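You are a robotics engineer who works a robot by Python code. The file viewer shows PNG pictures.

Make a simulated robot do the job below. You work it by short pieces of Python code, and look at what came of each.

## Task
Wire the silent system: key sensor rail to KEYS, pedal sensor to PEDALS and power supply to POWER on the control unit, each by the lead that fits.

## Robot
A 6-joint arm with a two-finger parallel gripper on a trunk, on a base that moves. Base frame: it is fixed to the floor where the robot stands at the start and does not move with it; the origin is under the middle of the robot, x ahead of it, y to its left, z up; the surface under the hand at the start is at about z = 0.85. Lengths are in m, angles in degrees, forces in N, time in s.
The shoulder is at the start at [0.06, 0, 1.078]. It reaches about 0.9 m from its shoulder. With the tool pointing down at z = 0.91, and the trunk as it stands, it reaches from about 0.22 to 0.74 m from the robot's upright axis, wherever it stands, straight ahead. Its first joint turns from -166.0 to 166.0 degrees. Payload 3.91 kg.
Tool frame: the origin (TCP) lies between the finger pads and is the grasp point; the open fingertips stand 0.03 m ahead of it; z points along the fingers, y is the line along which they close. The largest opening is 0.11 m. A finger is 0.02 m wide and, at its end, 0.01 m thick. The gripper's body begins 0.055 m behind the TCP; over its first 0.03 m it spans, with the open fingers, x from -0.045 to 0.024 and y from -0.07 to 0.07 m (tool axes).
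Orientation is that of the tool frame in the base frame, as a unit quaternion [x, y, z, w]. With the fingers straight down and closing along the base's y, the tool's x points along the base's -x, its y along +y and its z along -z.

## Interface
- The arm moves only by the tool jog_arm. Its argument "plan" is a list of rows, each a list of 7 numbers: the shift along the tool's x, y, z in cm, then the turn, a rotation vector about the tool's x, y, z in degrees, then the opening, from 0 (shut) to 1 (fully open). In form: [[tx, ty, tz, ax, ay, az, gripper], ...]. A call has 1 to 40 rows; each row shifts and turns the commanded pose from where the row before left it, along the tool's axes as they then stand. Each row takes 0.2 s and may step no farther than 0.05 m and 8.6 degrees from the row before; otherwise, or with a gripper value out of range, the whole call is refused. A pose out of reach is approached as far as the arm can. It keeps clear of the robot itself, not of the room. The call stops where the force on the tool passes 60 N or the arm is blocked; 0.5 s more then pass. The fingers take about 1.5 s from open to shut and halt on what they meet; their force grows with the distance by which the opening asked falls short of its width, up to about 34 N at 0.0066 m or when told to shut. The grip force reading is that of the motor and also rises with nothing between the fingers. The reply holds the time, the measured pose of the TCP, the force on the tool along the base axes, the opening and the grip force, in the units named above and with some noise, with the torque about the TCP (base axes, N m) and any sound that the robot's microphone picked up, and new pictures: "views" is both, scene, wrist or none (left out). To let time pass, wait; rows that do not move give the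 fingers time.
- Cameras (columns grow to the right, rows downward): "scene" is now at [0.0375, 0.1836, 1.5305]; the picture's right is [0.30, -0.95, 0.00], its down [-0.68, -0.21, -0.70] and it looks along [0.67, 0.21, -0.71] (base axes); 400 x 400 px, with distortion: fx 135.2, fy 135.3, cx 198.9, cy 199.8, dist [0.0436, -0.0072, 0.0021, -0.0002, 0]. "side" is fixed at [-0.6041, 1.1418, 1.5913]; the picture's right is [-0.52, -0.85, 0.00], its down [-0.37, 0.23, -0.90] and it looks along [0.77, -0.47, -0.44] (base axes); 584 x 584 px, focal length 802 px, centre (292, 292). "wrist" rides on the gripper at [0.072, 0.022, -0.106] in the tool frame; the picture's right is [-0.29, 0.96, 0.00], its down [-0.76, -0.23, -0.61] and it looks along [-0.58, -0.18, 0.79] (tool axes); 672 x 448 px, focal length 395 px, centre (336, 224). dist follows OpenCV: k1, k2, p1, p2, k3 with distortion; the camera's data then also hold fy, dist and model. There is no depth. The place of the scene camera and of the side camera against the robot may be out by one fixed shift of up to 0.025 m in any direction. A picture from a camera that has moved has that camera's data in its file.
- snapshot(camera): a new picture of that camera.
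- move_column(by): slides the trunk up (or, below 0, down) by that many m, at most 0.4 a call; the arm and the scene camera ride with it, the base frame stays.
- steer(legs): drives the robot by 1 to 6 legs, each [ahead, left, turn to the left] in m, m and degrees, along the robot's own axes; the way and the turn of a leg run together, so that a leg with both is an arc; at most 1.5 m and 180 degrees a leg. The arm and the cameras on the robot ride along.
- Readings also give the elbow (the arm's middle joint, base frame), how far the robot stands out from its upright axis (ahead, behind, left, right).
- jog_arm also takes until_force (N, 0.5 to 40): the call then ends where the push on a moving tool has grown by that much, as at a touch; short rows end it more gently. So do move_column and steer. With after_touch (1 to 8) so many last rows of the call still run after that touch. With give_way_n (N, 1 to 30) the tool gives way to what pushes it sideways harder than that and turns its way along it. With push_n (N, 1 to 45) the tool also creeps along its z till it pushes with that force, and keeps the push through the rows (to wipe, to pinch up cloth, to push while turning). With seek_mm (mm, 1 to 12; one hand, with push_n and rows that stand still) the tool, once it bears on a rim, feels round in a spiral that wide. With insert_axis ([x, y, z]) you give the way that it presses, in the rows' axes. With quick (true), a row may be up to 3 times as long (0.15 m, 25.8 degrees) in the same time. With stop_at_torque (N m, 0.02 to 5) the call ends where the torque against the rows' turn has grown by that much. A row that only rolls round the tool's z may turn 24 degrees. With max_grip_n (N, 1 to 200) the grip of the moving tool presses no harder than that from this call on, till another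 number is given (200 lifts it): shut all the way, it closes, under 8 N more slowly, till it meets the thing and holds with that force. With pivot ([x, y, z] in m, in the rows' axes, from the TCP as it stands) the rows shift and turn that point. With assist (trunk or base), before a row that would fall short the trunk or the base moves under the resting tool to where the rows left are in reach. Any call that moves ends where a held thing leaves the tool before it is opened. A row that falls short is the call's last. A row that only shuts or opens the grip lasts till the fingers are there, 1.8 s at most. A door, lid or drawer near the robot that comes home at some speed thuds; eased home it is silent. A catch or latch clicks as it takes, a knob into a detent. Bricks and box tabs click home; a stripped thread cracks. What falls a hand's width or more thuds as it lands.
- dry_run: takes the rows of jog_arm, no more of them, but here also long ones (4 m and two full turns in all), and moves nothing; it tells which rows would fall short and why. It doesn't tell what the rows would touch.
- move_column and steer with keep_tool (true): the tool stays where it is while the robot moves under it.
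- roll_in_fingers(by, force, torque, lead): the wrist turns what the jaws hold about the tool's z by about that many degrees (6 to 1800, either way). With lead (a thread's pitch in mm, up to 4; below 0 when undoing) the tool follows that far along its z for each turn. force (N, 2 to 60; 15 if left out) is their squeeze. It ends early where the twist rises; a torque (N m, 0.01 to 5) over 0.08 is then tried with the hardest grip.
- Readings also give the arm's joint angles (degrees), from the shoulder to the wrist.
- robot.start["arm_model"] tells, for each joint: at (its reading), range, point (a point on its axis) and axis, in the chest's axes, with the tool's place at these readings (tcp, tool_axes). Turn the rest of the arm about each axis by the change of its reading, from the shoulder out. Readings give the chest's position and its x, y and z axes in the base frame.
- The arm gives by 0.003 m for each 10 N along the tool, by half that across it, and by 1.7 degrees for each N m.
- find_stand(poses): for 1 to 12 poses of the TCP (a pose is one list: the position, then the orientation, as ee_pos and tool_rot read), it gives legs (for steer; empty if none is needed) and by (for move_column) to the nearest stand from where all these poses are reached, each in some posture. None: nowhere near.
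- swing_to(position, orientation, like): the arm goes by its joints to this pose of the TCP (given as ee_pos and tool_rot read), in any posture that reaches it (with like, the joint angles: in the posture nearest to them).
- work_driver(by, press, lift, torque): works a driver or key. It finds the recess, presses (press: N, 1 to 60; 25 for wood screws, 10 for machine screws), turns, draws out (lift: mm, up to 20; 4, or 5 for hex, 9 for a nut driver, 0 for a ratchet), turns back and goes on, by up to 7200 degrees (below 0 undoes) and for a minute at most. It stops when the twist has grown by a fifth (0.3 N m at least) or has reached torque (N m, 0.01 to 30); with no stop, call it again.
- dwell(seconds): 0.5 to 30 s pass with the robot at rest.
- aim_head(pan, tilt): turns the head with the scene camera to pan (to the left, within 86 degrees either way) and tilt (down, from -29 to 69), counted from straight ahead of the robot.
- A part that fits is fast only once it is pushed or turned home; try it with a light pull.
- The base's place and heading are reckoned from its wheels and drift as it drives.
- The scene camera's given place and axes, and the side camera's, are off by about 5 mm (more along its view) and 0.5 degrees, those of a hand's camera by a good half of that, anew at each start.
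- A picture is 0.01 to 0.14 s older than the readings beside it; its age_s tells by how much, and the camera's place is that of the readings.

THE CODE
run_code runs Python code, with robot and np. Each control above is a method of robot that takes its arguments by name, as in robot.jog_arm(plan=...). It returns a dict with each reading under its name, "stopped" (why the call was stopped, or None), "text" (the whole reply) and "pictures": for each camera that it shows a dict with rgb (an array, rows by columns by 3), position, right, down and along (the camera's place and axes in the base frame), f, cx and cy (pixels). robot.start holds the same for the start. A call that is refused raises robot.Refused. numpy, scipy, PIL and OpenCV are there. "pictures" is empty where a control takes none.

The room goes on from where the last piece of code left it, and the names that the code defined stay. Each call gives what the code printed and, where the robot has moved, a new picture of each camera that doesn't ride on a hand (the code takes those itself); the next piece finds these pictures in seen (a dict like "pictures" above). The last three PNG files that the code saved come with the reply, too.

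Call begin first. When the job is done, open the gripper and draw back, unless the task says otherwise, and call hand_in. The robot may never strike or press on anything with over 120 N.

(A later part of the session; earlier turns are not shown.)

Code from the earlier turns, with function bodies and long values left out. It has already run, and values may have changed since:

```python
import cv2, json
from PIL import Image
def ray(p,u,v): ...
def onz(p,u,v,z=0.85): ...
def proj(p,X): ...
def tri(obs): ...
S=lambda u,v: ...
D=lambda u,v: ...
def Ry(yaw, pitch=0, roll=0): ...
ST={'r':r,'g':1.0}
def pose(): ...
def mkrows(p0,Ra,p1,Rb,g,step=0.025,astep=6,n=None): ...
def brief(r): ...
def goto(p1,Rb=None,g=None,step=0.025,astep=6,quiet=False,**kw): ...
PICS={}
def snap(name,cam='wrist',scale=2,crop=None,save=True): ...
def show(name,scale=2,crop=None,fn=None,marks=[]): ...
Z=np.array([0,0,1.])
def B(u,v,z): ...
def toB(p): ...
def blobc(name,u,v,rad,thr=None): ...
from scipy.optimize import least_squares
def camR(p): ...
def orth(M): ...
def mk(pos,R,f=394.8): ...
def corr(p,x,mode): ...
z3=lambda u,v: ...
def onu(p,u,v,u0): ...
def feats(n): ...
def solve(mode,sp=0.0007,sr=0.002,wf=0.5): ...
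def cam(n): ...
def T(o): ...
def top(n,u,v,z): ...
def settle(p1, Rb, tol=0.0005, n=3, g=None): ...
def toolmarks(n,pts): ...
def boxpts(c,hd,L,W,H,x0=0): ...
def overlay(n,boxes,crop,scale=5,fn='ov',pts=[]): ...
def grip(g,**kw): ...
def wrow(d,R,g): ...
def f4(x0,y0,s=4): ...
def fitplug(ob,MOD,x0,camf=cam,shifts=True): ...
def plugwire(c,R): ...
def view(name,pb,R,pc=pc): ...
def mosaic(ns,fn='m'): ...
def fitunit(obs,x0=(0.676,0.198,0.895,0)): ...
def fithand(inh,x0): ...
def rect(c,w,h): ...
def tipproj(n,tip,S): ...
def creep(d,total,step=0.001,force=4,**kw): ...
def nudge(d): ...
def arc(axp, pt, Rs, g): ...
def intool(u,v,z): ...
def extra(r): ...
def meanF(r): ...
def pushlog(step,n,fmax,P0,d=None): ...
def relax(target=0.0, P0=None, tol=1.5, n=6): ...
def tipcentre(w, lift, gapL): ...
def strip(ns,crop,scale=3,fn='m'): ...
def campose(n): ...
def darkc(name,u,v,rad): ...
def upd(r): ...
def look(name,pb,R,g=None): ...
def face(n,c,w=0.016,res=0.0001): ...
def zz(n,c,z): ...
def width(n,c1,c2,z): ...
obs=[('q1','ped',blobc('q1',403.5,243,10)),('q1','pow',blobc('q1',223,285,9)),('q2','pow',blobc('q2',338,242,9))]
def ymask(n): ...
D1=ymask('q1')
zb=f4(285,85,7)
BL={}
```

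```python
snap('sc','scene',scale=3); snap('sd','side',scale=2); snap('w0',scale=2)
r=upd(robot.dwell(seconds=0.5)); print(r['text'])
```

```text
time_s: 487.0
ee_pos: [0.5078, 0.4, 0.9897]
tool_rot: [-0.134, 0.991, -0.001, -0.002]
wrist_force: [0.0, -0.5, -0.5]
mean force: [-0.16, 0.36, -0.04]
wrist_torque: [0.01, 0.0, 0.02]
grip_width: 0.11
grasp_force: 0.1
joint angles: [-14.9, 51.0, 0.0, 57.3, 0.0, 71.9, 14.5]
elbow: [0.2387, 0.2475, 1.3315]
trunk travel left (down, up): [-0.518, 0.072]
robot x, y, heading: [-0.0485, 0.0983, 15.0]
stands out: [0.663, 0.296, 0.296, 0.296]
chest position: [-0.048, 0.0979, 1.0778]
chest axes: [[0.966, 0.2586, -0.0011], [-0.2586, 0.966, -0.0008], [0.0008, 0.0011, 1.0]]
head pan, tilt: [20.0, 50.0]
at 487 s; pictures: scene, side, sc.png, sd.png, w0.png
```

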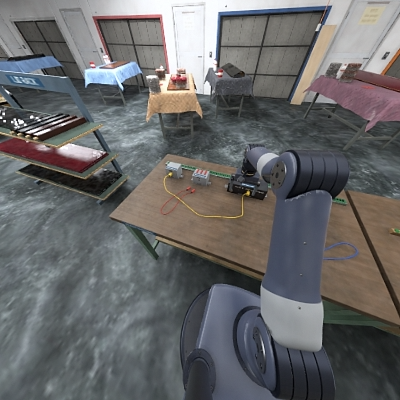

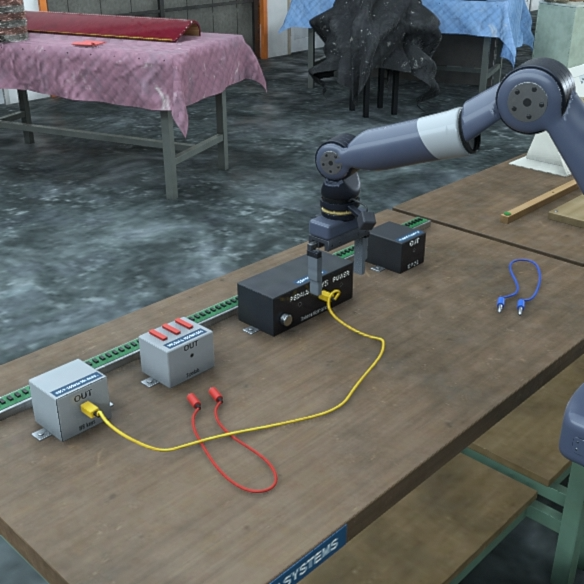

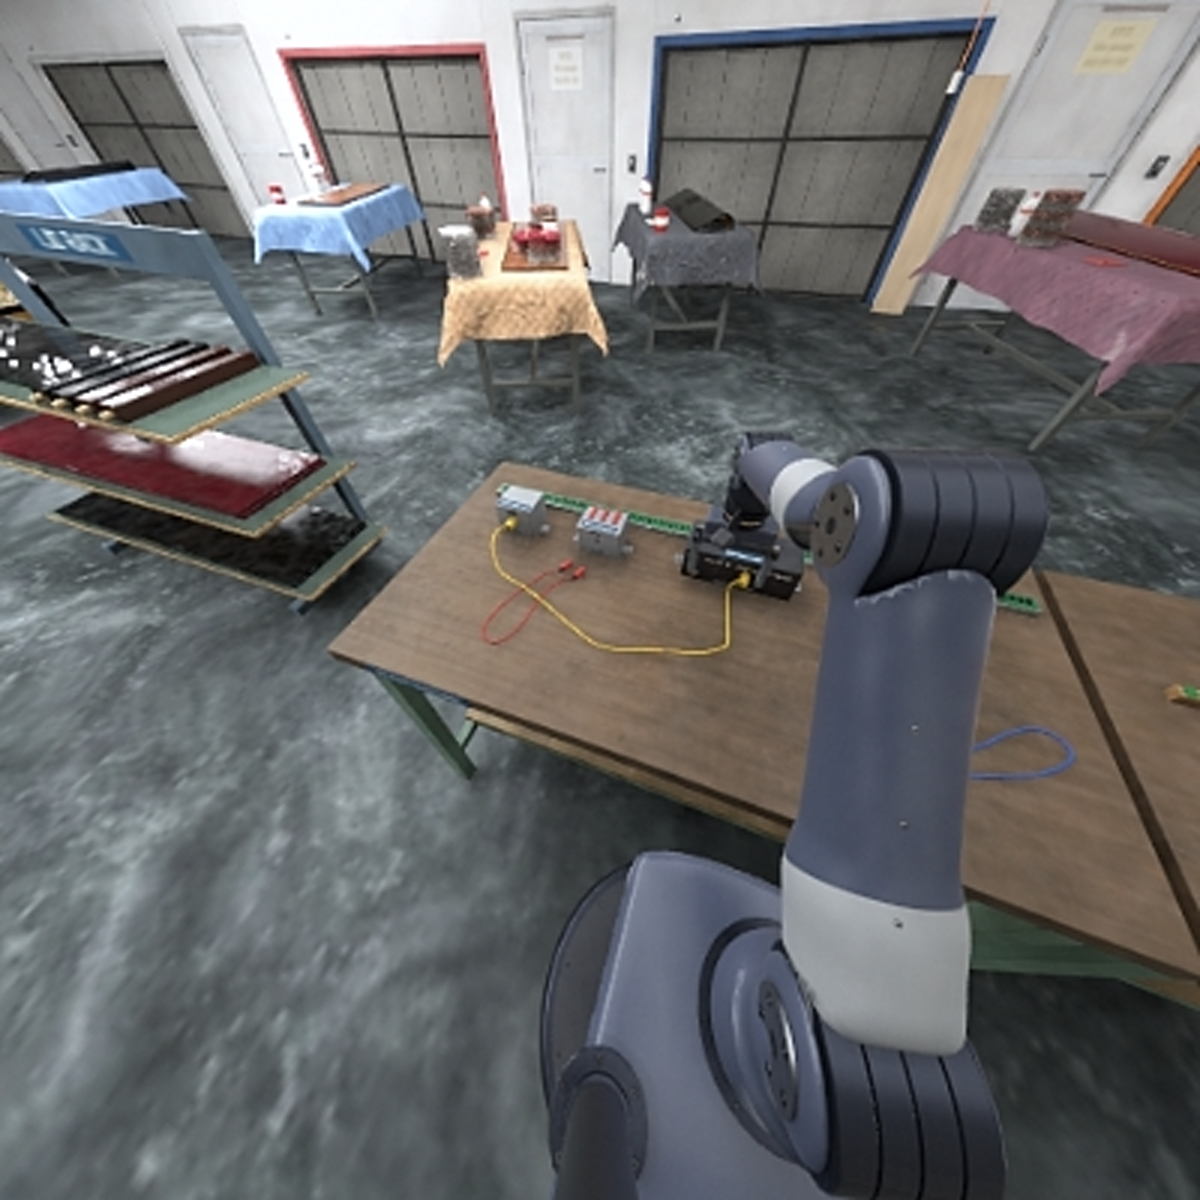

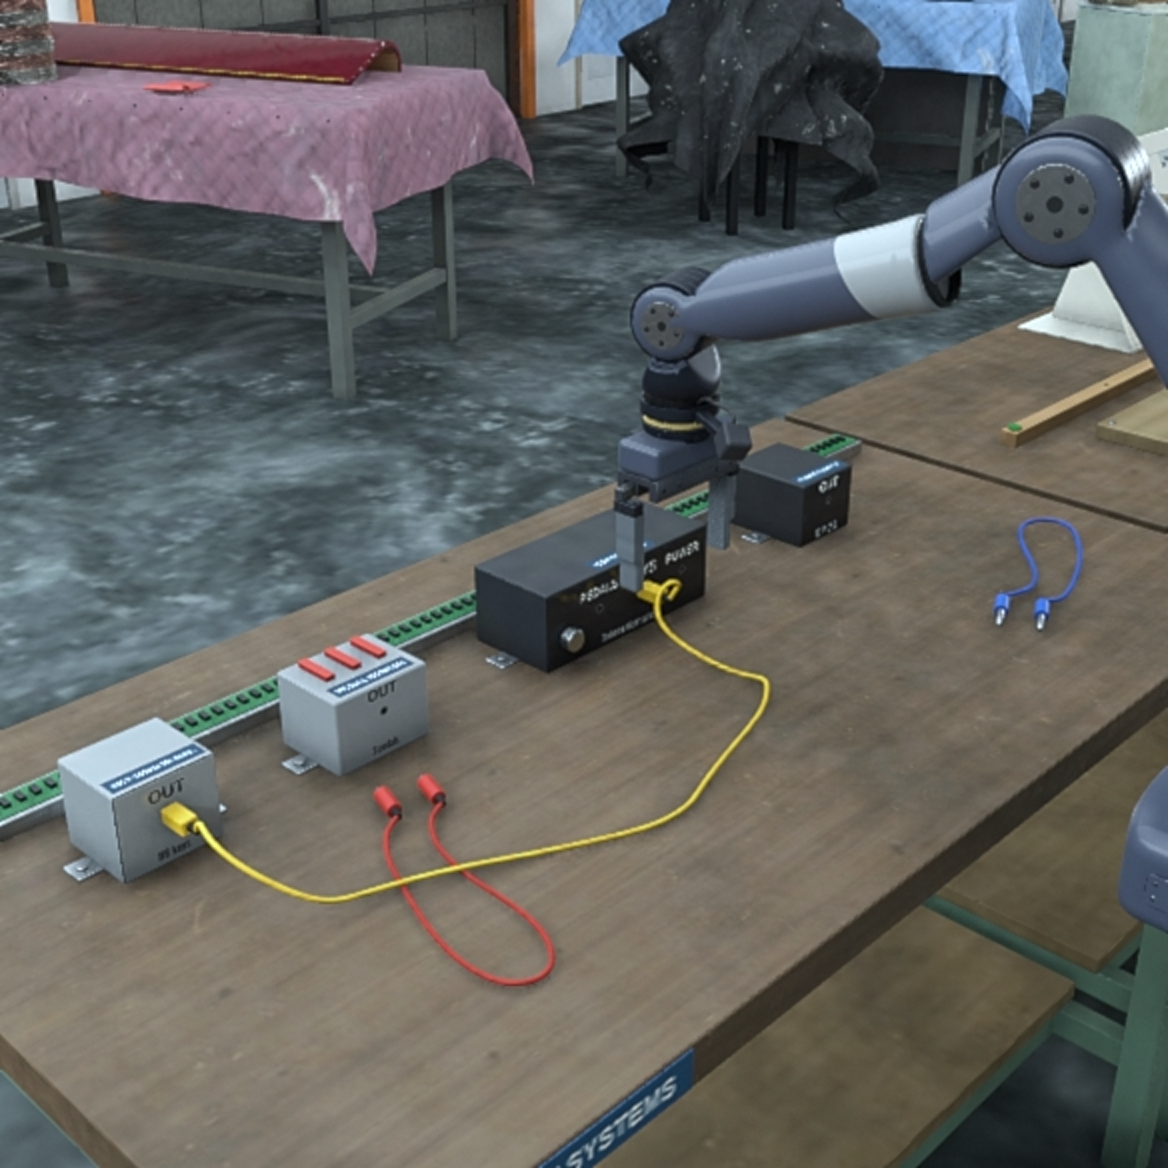

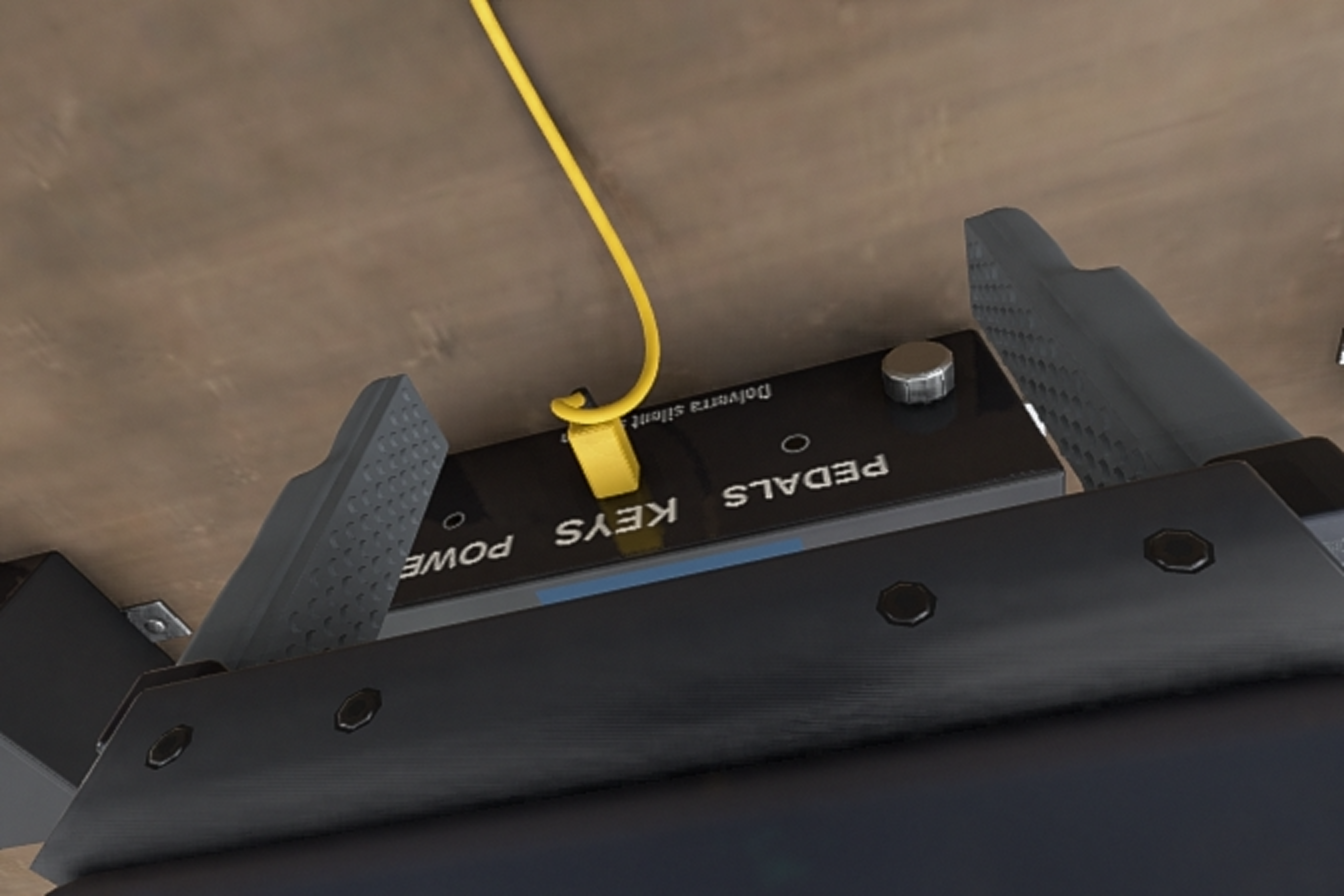

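```python
goto(B(0.55,0.2,1.02),Ry(30),g=0.45,quiet=True)
look('b1',(0.47,-0.06,0.98),Ry(132.5),g=0.45)
look('b2',(0.41,-0.075,0.96),Ry(132.5),g=0.45)
look('b3',(0.44,-0.074,0.93),Ry(132.5),g=0.45)
print(ST['r']['text'])
mosaic(['b1','b2','b3'])
show('b3',2)
```

```text
time_s: 495.5
ee_pos: [0.4437, 0.046, 0.9297]
tool_rot: [0.914, -0.405, 0.001, -0.002]
wrist_force: [0.4, 0.4, -0.4]
mean force: [-0.35, 0.07, 0.06]
wrist_torque: [0.0, -0.02, 0.01]
grip_width: 0.0499
grasp_force: 0.0
joint angles: [23.9, 38.8, 0.0, 92.6, 0.2, 48.5, -141.4]
elbow: [0.2134, 0.0815, 1.3792]
trunk travel left (down, up): [-0.518, 0.072]
robot x, y, heading: [-0.0485, 0.0983, 15.0]
stands out: [0.521, 0.296, 0.296, 0.296]
chest position: [-0.046, 0.0986, 1.077]
chest axes: [[0.966, 0.2586, -0.0007], [-0.2586, 0.966, 0.0], [0.0007, 0.0002, 1.0]]
head pan, tilt: [20.0, 50.0]
at 495 s; pictures: scene, side, m.png, b3.png
```

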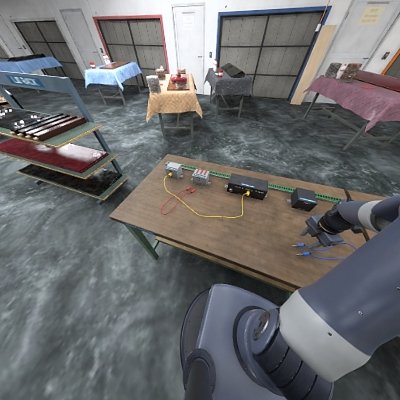

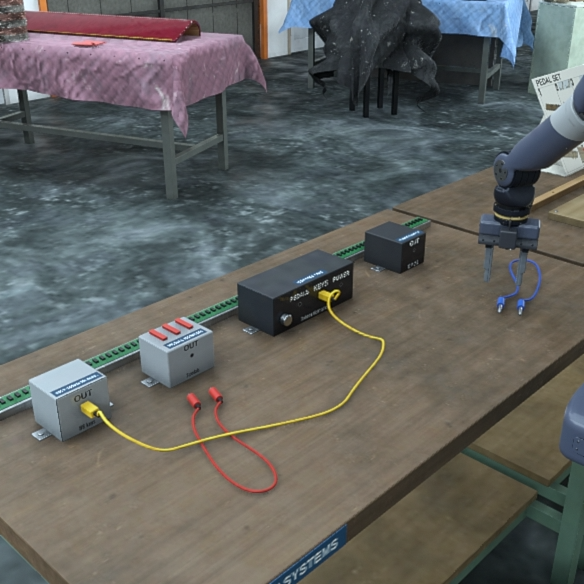

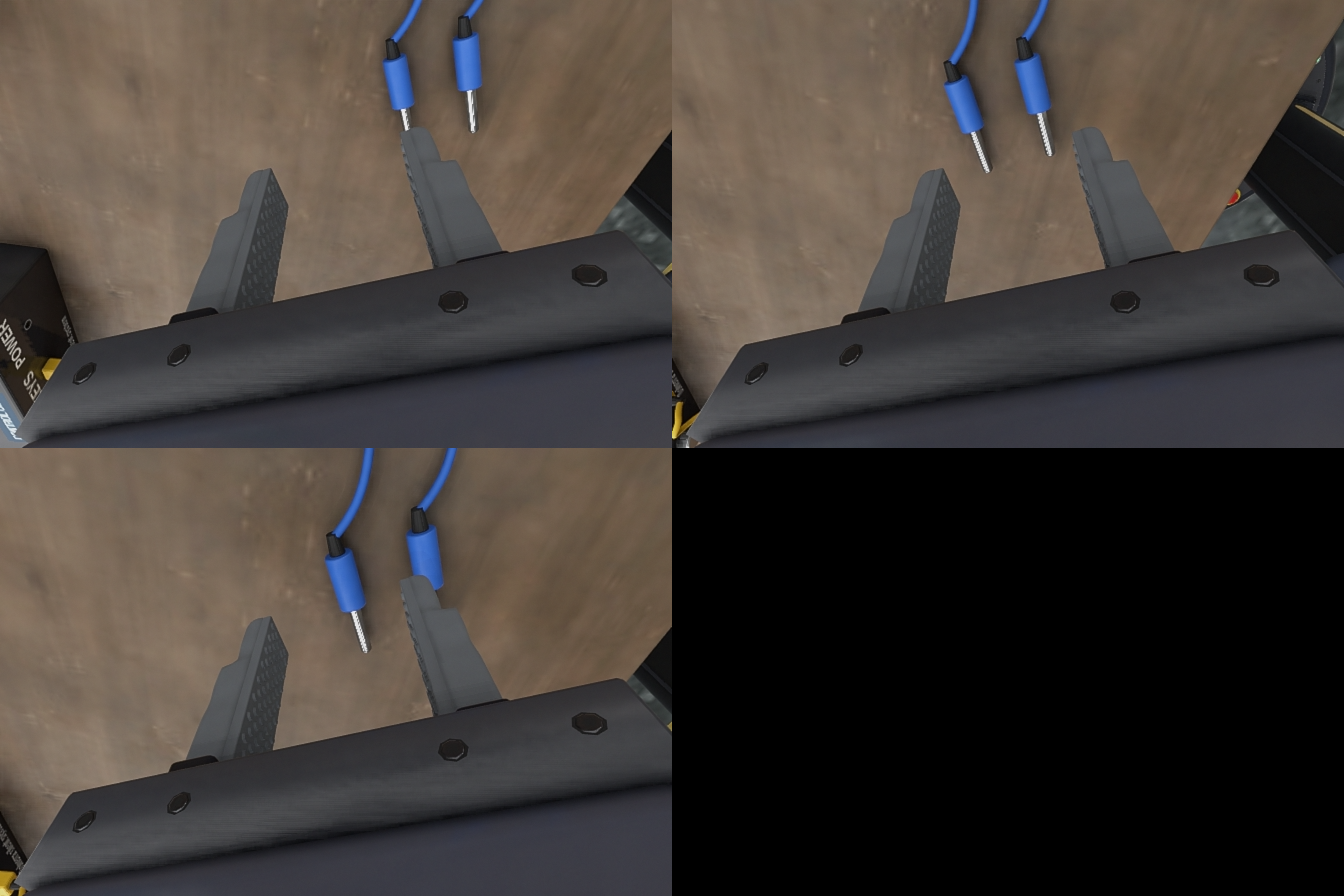

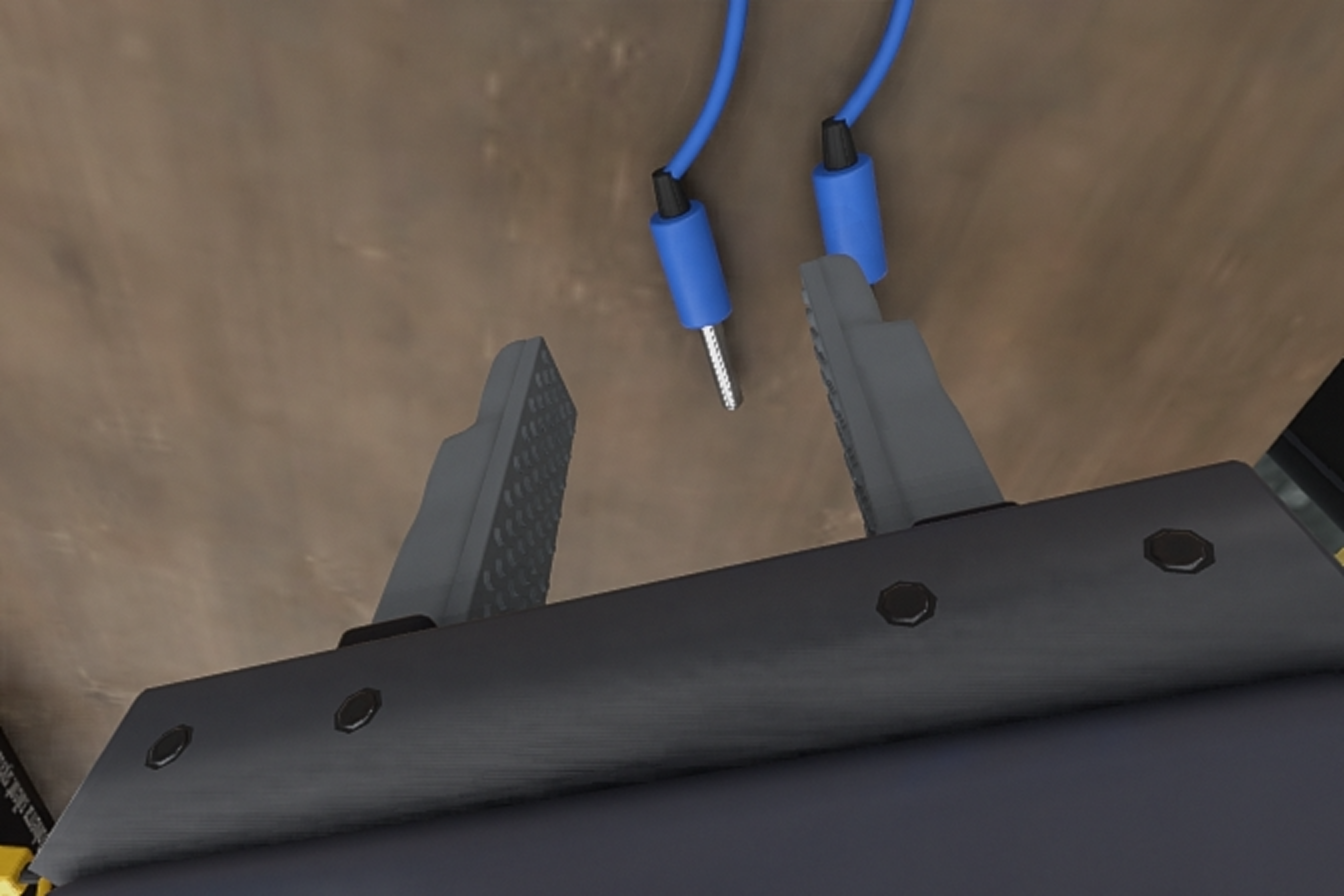

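```python
def colmask(n,col,s=4):
    im=cv2.resize(PICS[n]['rgb'].astype(np.float32),None,fx=s,fy=s,interpolation=cv2.INTER_CUBIC)
    R_,G_,B_=im[...,0],im[...,1],im[...,2]
    return (B_-R_) if col=='b' else (R_-(G_+B_)/2)
def bodycont(n,col,uv,thr,s=4):
    m=(colmask(n,col,s)>thr).astype(np.uint8)
    m=cv2.morphologyEx(m,cv2.MORPH_OPEN,cv2.getStructuringElement(cv2.MORPH_ELLIPSE,(5,5)))
    nl,lab=cv2.connectedComponents(m); k=lab[int(uv[1]*s),int(uv[0]*s)]
    cs,_=cv2.findContours((lab==k).astype(np.uint8),cv2.RETR_EXTERNAL,cv2.CHAIN_APPROX_NONE)
    return (max(cs,key=len)[:,0,:]+.5)/s
def cylpts(c,d,r,a,b,k=36):
    e1=np.cross(d,[0,0,1.]); e1/=np.linalg.norm(e1); e2=np.cross(d,e1)
    t=np.linspace(0,2*np.pi,k,endpoint=False); ring=r*(np.outer(np.cos(t),e1)+np.outer(np.sin(t),e2))
    return np.vstack([c+a*d+ring,c+b*d+ring])
def projN(p,X):
    X=np.asarray(X)-p['position']; z=X@p['along']
    return np.c_[p['cx']+p['f']*(X@p['right'])/z,p['cy']+p['f']*(X@p['down'])/z]
def hullsd(H,pts):
    from scipy.spatial import ConvexHull
    eq=ConvexHull(H).equations
    return (pts@eq[:,:2].T+eq[:,2]).max(1)
def dirv(yaw,pit=0): 
    y,p=np.radians([yaw,pit]); return np.array([np.cos(y)*np.cos(p),np.sin(y)*np.cos(p),np.sin(p)])
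def drawcyl(n,cyls,crop,scale=5,fn='ov',camf=None,pts=[]):
    x0,y0,x1,y1=crop; c_=camf or cam(n)
    im=cv2.resize(np.ascontiguousarray(PICS[n]['rgb'][y0:y1,x0:x1]),None,fx=scale,fy=scale,interpolation=cv2.INTER_CUBIC)
    for P in cyls:
        H=((projN(c_,P)-[x0,y0])*scale*16).astype(np.int32)
        cv2.polylines(im,[cv2.convexHull(H)],True,(255,255,0),1,cv2.LINE_AA,4)
    for X in pts:
        q=(projN(c_,[X])[0]-[x0,y0])*scale; cv2.drawMarker(im,(int(q[0]),int(q[1])),(0,255,0),cv2.MARKER_CROSS,13,1)
    if fn: Image.fromarray(im).save(fn+'.png')
    return im
def fitplug(n,col,uv,thr,yaw0,z=0.8565):
    C=bodycont(n,col,uv,thr); c_=cam(n); c0=onz(c_,*uv,z)
    f=lambda x:hullsd(projN(c_,cylpts(np.array([x[0],x[1],z]),dirv(x[2]),x[3],-x[4]/2,x[4]/2)),C)
    s=least_squares(f,[c0[0],c0[1],yaw0,0.0067,0.0285],x_scale=[.001,.001,1,.001,.001],loss='cauchy',f_scale=0.4)
    c=np.array([s.x[0],s.x[1],z]); print(n,'centre',toB(c),'yaw',round(s.x[2],1),'dia',round(2000*s.x[3],1),'len',round(1000*s.x[4],1),'mad',round(float(np.median(abs(s.fun))),2))
    return c,s.x[2]
print(cam('b3').keys(), cam('b3').get('dist'))
res=[fitplug('b1','b',(399,82),25,132),fitplug('b2','b',(292,105),25,132),fitplug('b3','b',(346,132),25,132)]
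fitplug('b1','b',(468,62),25,132);fitplug('b2','b',(361,85),25,132)
c,y=res[2]
drawcyl('b3',[cylpts(c,dirv(y),0.0067,-0.01425,0.01425),cylpts(c,dirv(y),0.003175,0.01425,0.04425)],(300,70,420,220),6)
```

```text
dict_keys(['position', 'right', 'down', 'along', 'f', 'cx', 'cy']) None
b1 centre [ 0.4366 -0.0702  0.8565] yaw 131.7 dia 13.7 len 27.3 mad 0.1
b2 centre [ 0.4381 -0.0703  0.8565] yaw 131.6 dia 13.8 len 27.3 mad 0.09
b3 centre [ 0.4366 -0.0701  0.8565] yaw 131.7 dia 13.7 len 27.1 mad 0.1
b1 centre [ 0.4019 -0.0875  0.8565] yaw 131.9 dia 13.7 len 27.4 mad 0.09
b2 centre [ 0.4034 -0.0877  0.8565] yaw 131.8 dia 13.8 len 27.4 mad 0.09
at 495 s; pictures: ov.png
```

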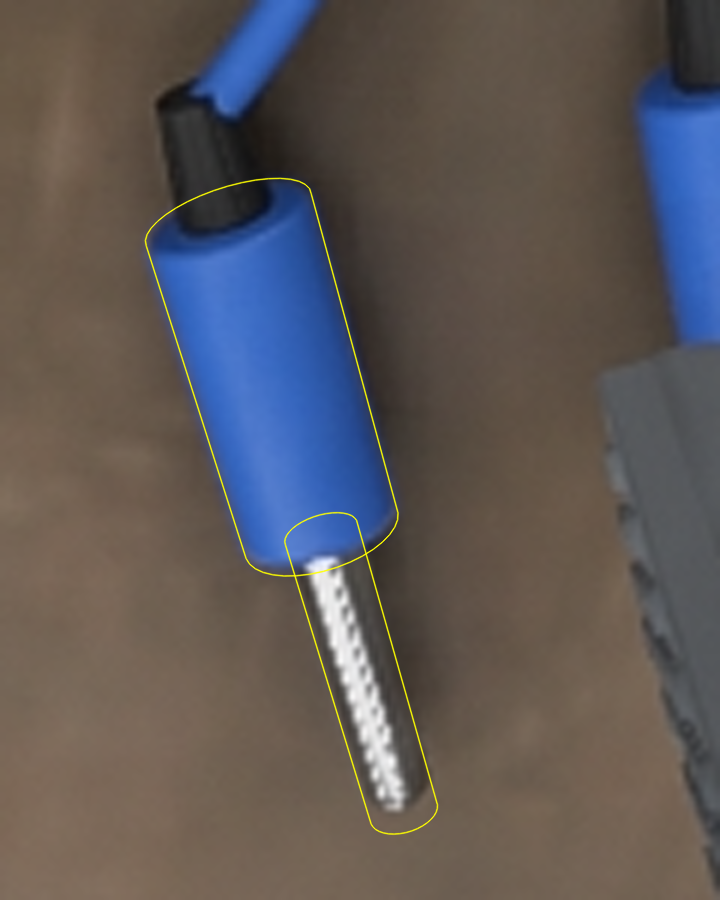

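```python
c,y=res[2]; d=dirv(y); Rg=Ry(y)
Pg=c-0.003*d; Pg[2]=0.90
goto(Pg,Rg,g=0.26,step=0.01,quiet=True); settle(Pg,Rg)
snap('b4',save=False); c4,y4=fitplug('b4','b',proj(cam('b4'),c),25,132)
Pg=c4-0.003*d; Pg[2]=0.8808
goto(Pg,Rg,step=0.004,until_force=4); settle(Pg,Rg,n=1)
snap('b5',save=False)
mosaic(['b4','b5'])
```

```text
at [ 0.4378 -0.073   0.9002] err mm [-0.1 -0.2  0.2] ang [0.2  0.16 0.2 ] F [-0.4, 0.5, 0.0] w 0.0289
b4 centre [ 0.4366 -0.0705  0.8565] yaw 131.8 dia 13.6 len 26.9 mad 0.14
t 499.9 p [0.4413 0.0455 0.8805] yaw/roll/pitch [131.3   0.2  -0.4] F [-0.5, 0.2, -0.2] T [0.0, -0.02, -0.01] w 0.0289 gf 0.1 stop None
   > joints allow a turn about the tool's z of: [310.0, -30.0]
at [ 0.4382 -0.0732  0.8789] err mm [ 0.3  0.  -1.9] ang [ 0.31 -0.14 -0.01] F [-0.2, -0.5, 1.6] w 0.0291
at 501 s; pictures: scene, side, m.png
```

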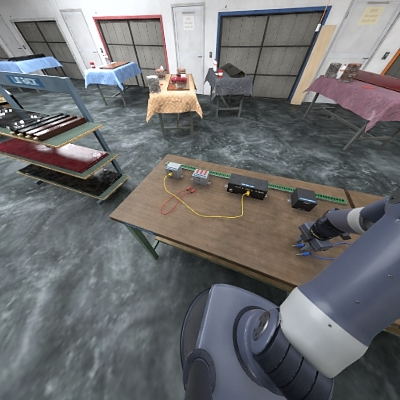

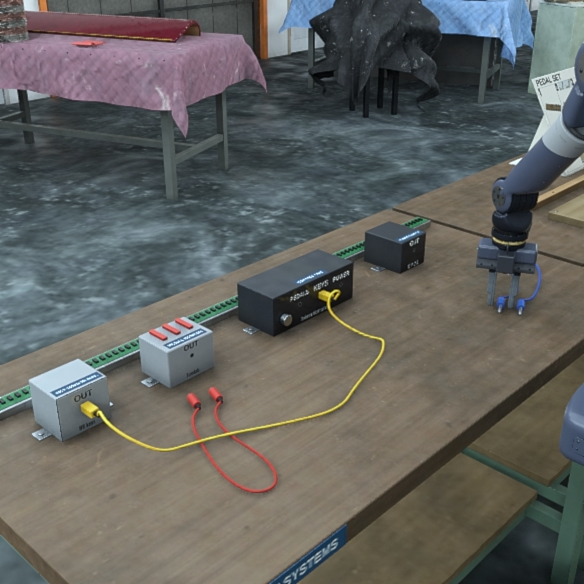

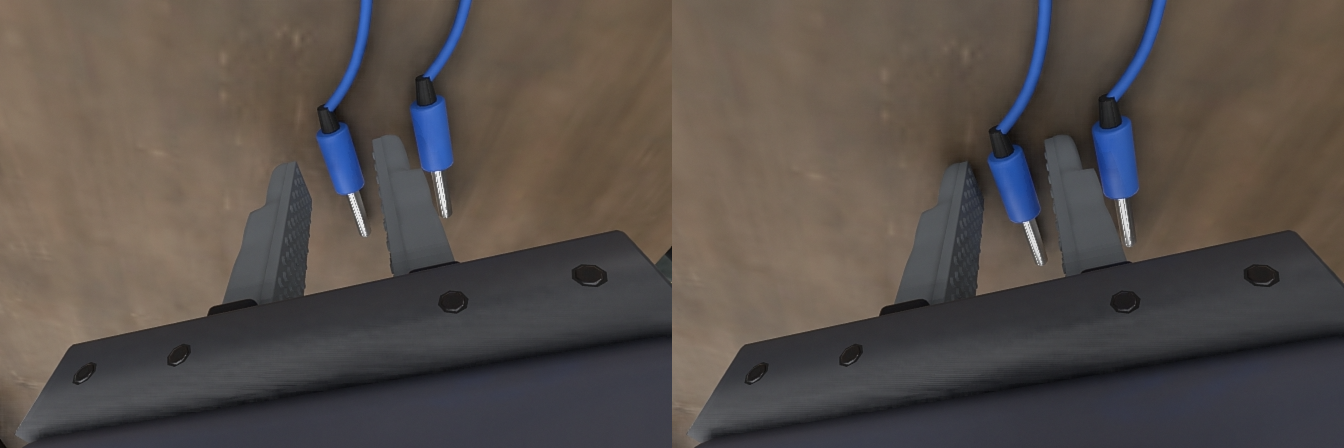

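```python
nudge(Z*0.0012); r=upd(robot.dwell(seconds=0.5)); brief(r)
grip(0.0,max_grip_n=28); r=upd(robot.dwell(seconds=0.5)); brief(r)
snap('b6',save=False)
P,R=pose(); goto(P+Z*0.03,Rg,step=0.006); upd(robot.dwell(seconds=0.6)); snap('b7',save=False)
strip(['b5','b6','b7'],(280,100,420,290),3)
```

```text
t 502.6 p [0.4408 0.0482 0.8807] yaw/roll/pitch [131.7  -0.4   0.2] F [-0.3, -0.9, 0.9] T [-0.01, 0.0, -0.01] w 0.029 gf 0.1 stop None
   > mean force: [0.02, 0.02, 0.06]
t 504.0 p [0.4408 0.0483 0.8805] yaw/roll/pitch [131.7  -0.1   0.3] F [-0.6, 0.6, -0.1] T [0.0, 0.02, -0.02] w 0.0126 gf 24.5 stop None
   > mean force: [0.17, -0.21, 0.08]
   > joints allow a turn about the tool's z of: [310.0, -30.0]
t 504.5 p [0.4408 0.0483 0.8805] yaw/roll/pitch [131.7  -0.1   0.3] F [-0.8, -0.9, 0.6] T [-0.01, -0.01, -0.01] w 0.0126 gf 24.5 stop None
   > mean force: [-0.03, -0.12, 0.53]
t 506.2 p [0.4414 0.0467 0.9107] yaw/roll/pitch [131.8  -0.1  -0.3] F [0.2, 0.6, -0.2] T [-0.01, 0.02, 0.0] w 0.0126 gf 24.2 stop None
   > joints allow a turn about the tool's z of: [310.0, -30.0]
at 507 s; pictures: scene, side, m.png
```

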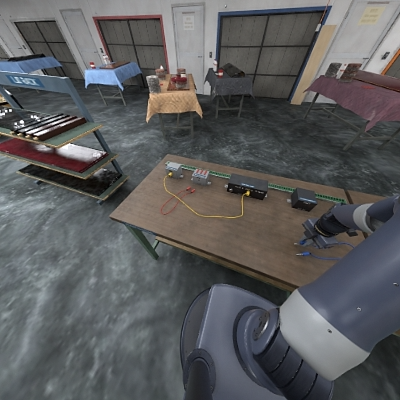

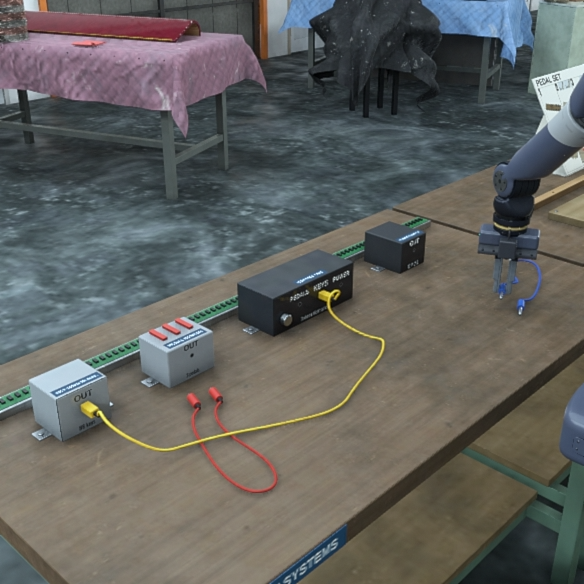

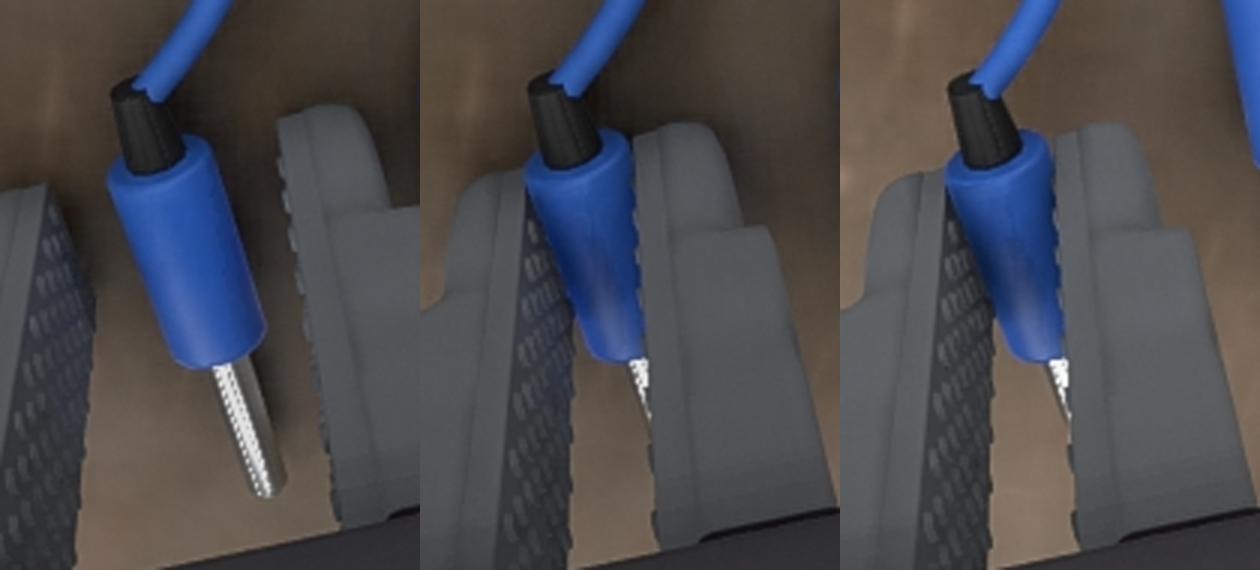

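```python
Pt,Rt=campose('b5'); c5,y5=fitplug('b5','b',(343,182),25,132); print('in tool before grip',Rt.T@(c5-Pt))
goto(B(0.45,-0.03,0.97),Ry(120),step=0.012,astep=4,quiet=True)
goto(B(0.50,0.15,0.99),Ry(80),step=0.012,astep=4,quiet=True)
goto(B(0.52,0.33,0.99),Ry(60),step=0.012,astep=4)
snap('sd','side',scale=2,crop=(200,150,584,450))
```

```text
b5 centre [ 0.4371 -0.0714  0.8565] yaw 131.9 dia 13.5 len 26.7 mad 0.17
in tool before grip [-0.0024  0.      0.0235]
t 516.0 p [0.4134 0.4581 0.9911] yaw/roll/pitch [59.8  0.2 -0.1] F [0.3, -0.3, 0.6] T [-0.02, 0.01, 0.04] w 0.0126 gf 24.6 stop None
   > joints allow a turn about the tool's z of: [190.0, -150.0]
at 516 s; pictures: scene, side, sd.png
```

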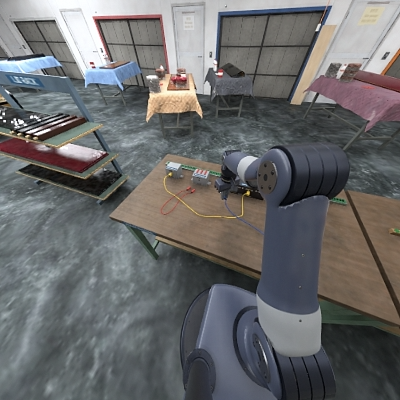

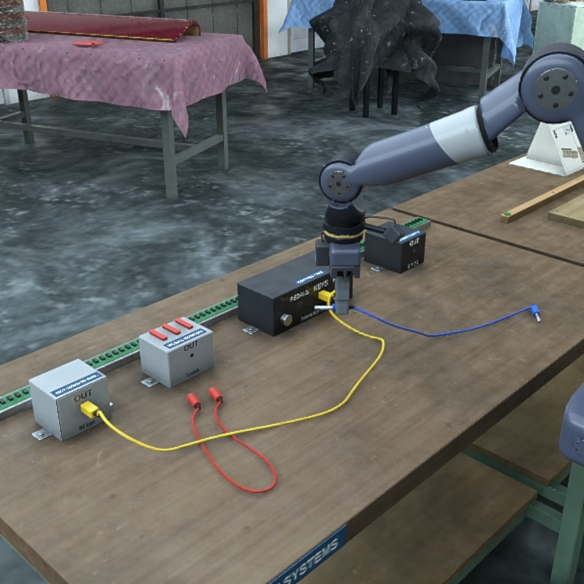

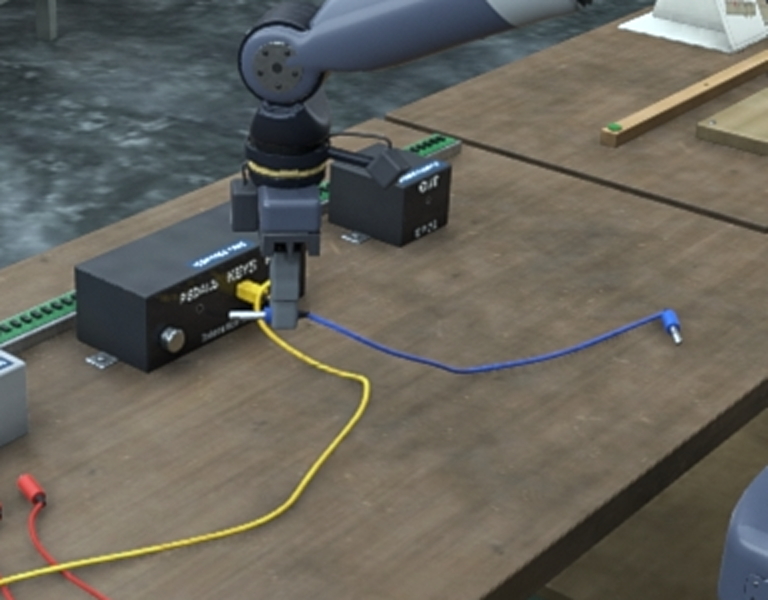

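```python
goto(B(0.50,0.50,0.99),Ry(60),step=0.008,astep=4)
snap('sd','side',scale=2,crop=(150,150,584,450)); snap('w',scale=1)
```

```text
t 520.8 p [0.348  0.615  0.9893] yaw/roll/pitch [59.8  0.1 -0.2] F [0.6, -0.3, -0.8] T [-0.02, -0.01, 0.02] w 0.0126 gf 25.0 stop None
   > joints allow a turn about the tool's z of: [170.0, -160.0]
at 521 s; pictures: scene, side, sd.png, w.png
```

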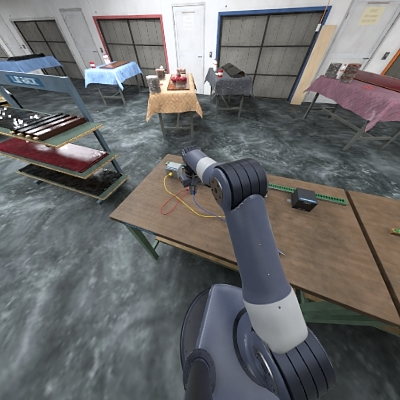

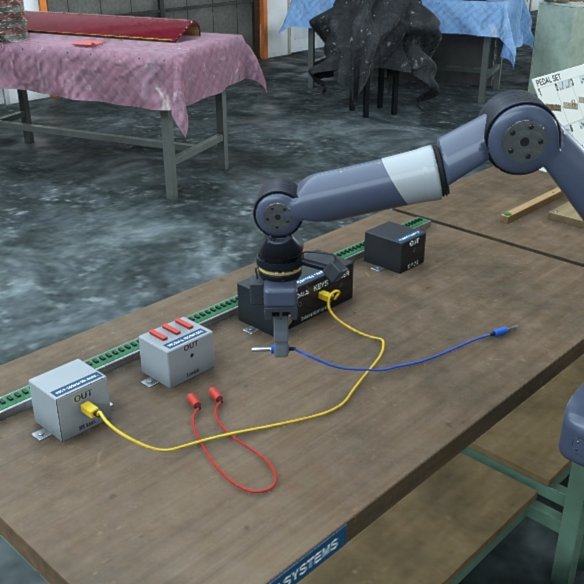

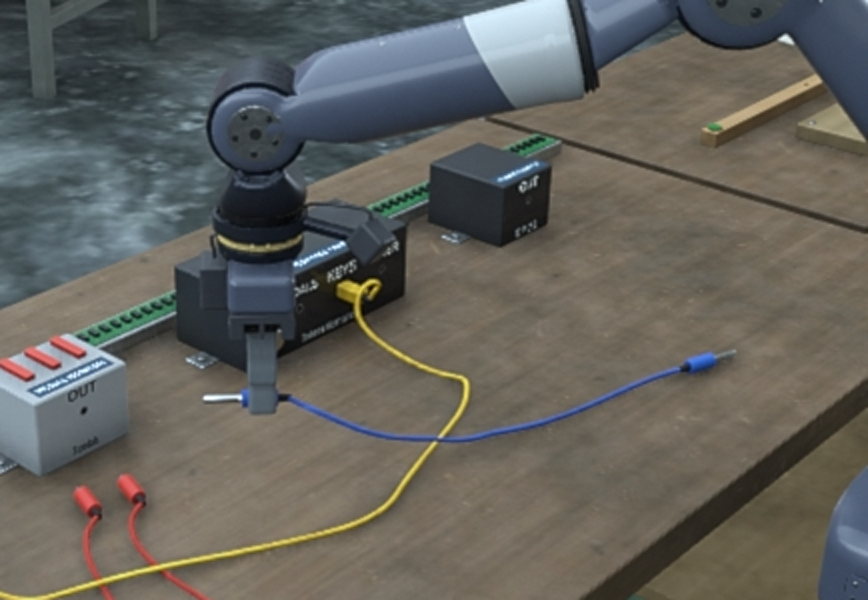

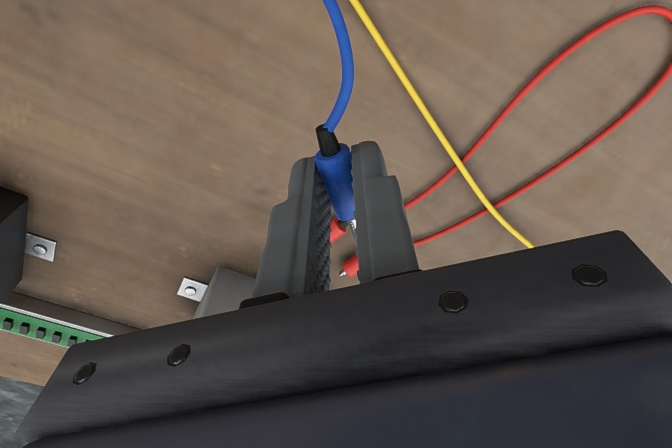

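```python
print('B2',toB(onz(PICS['sd'],501,332,0.8565)))
goto(B(0.47,0.585,0.99),Ry(60),step=0.008,astep=4,quiet=True)
goto(B(0.53,0.40,0.98),Ry(30),step=0.012,astep=4,quiet=True)
goto(B(0.57,0.275,0.96),Ry(15),step=0.012,astep=4)
upd(robot.dwell(seconds=0.6)); snap('p1',scale=2)
snap('sd','side',scale=2,crop=(150,150,584,450))
```

```text
B2 [0.348  0.0118 0.8565]
t 531.1 p [0.4757 0.4168 0.9591] yaw/roll/pitch [14.7  0.  -0. ] F [-0.1, 0.2, 0.3] T [0.01, -0.02, 0.02] w 0.0126 gf 24.4 stop None
   > joints allow a turn about the tool's z of: [150.0, -190.0]
at 532 s; pictures: scene, side, p1.png, sd.png
```

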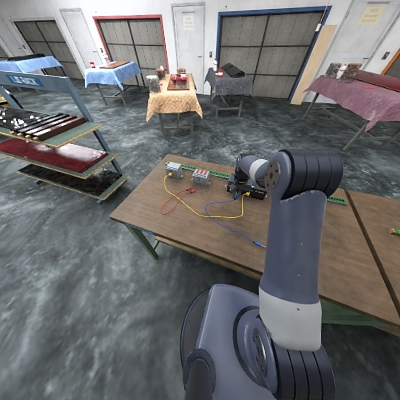

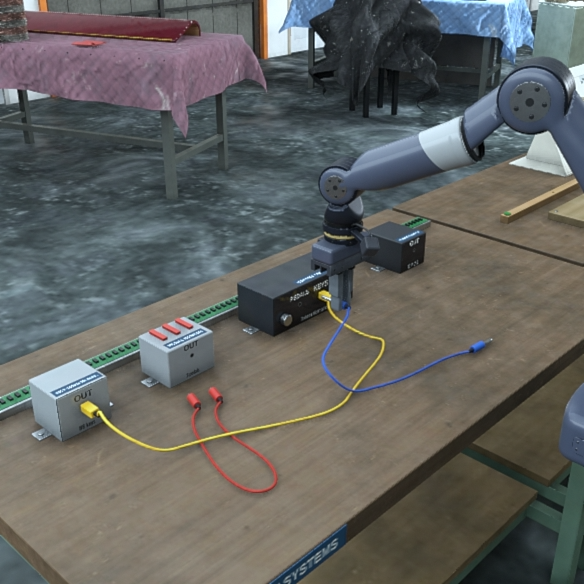

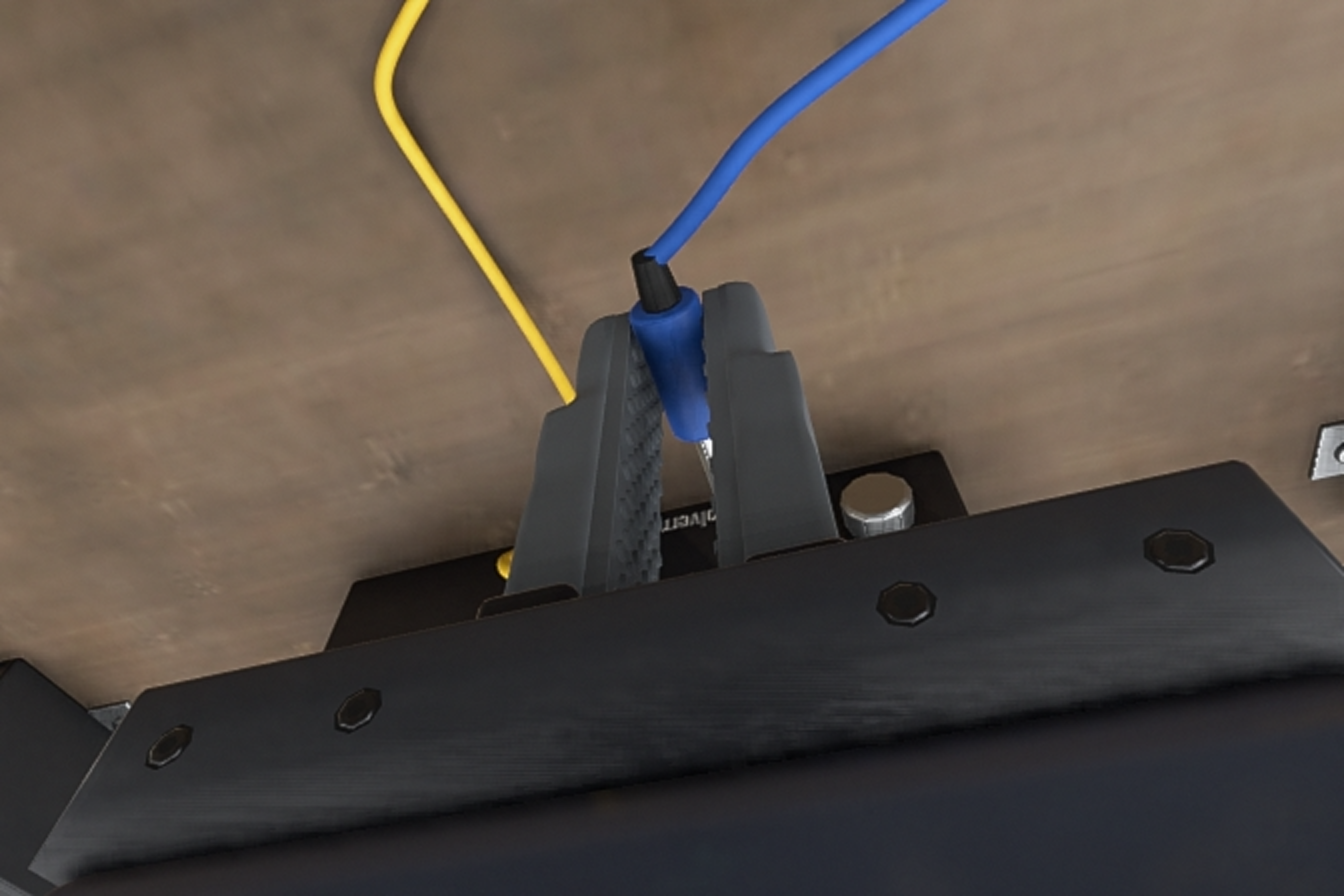

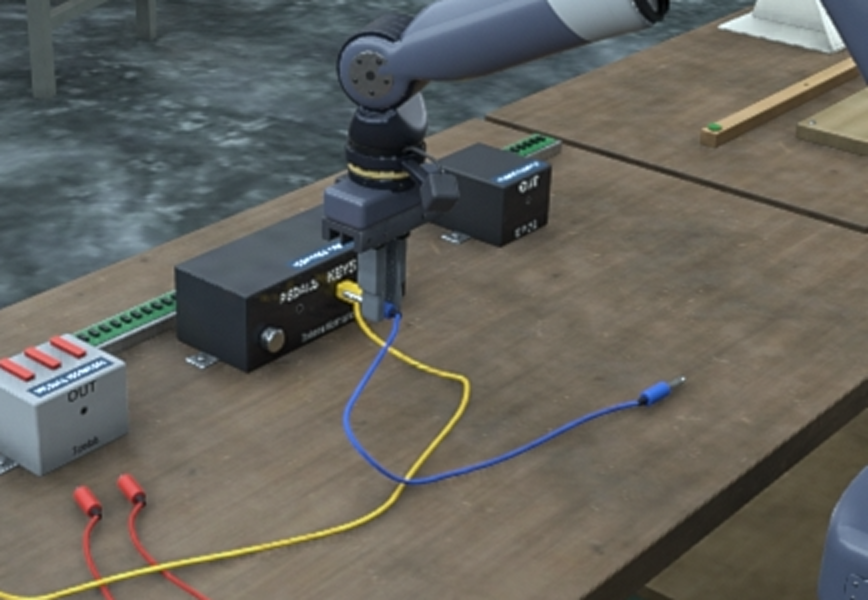

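```python
look('p2',(0.615,0.33,0.97),Ry(15))
look('p3',(0.615,0.21,0.975),Ry(15))
look('p4',(0.615,0.305,0.94),Ry(15))
S0=B(0.677,0.2645,0.895)
for n in ['p2','p3','p4']: print(n,proj(cam(n),S0))
mosaic(['p2','p3','p4'])
```

```text
p2 [265.0271 248.3003]
p3 [468.6152 193.5701]
p4 [300.7547 272.6003]
at 539 s; pictures: scene, side, m.png
```

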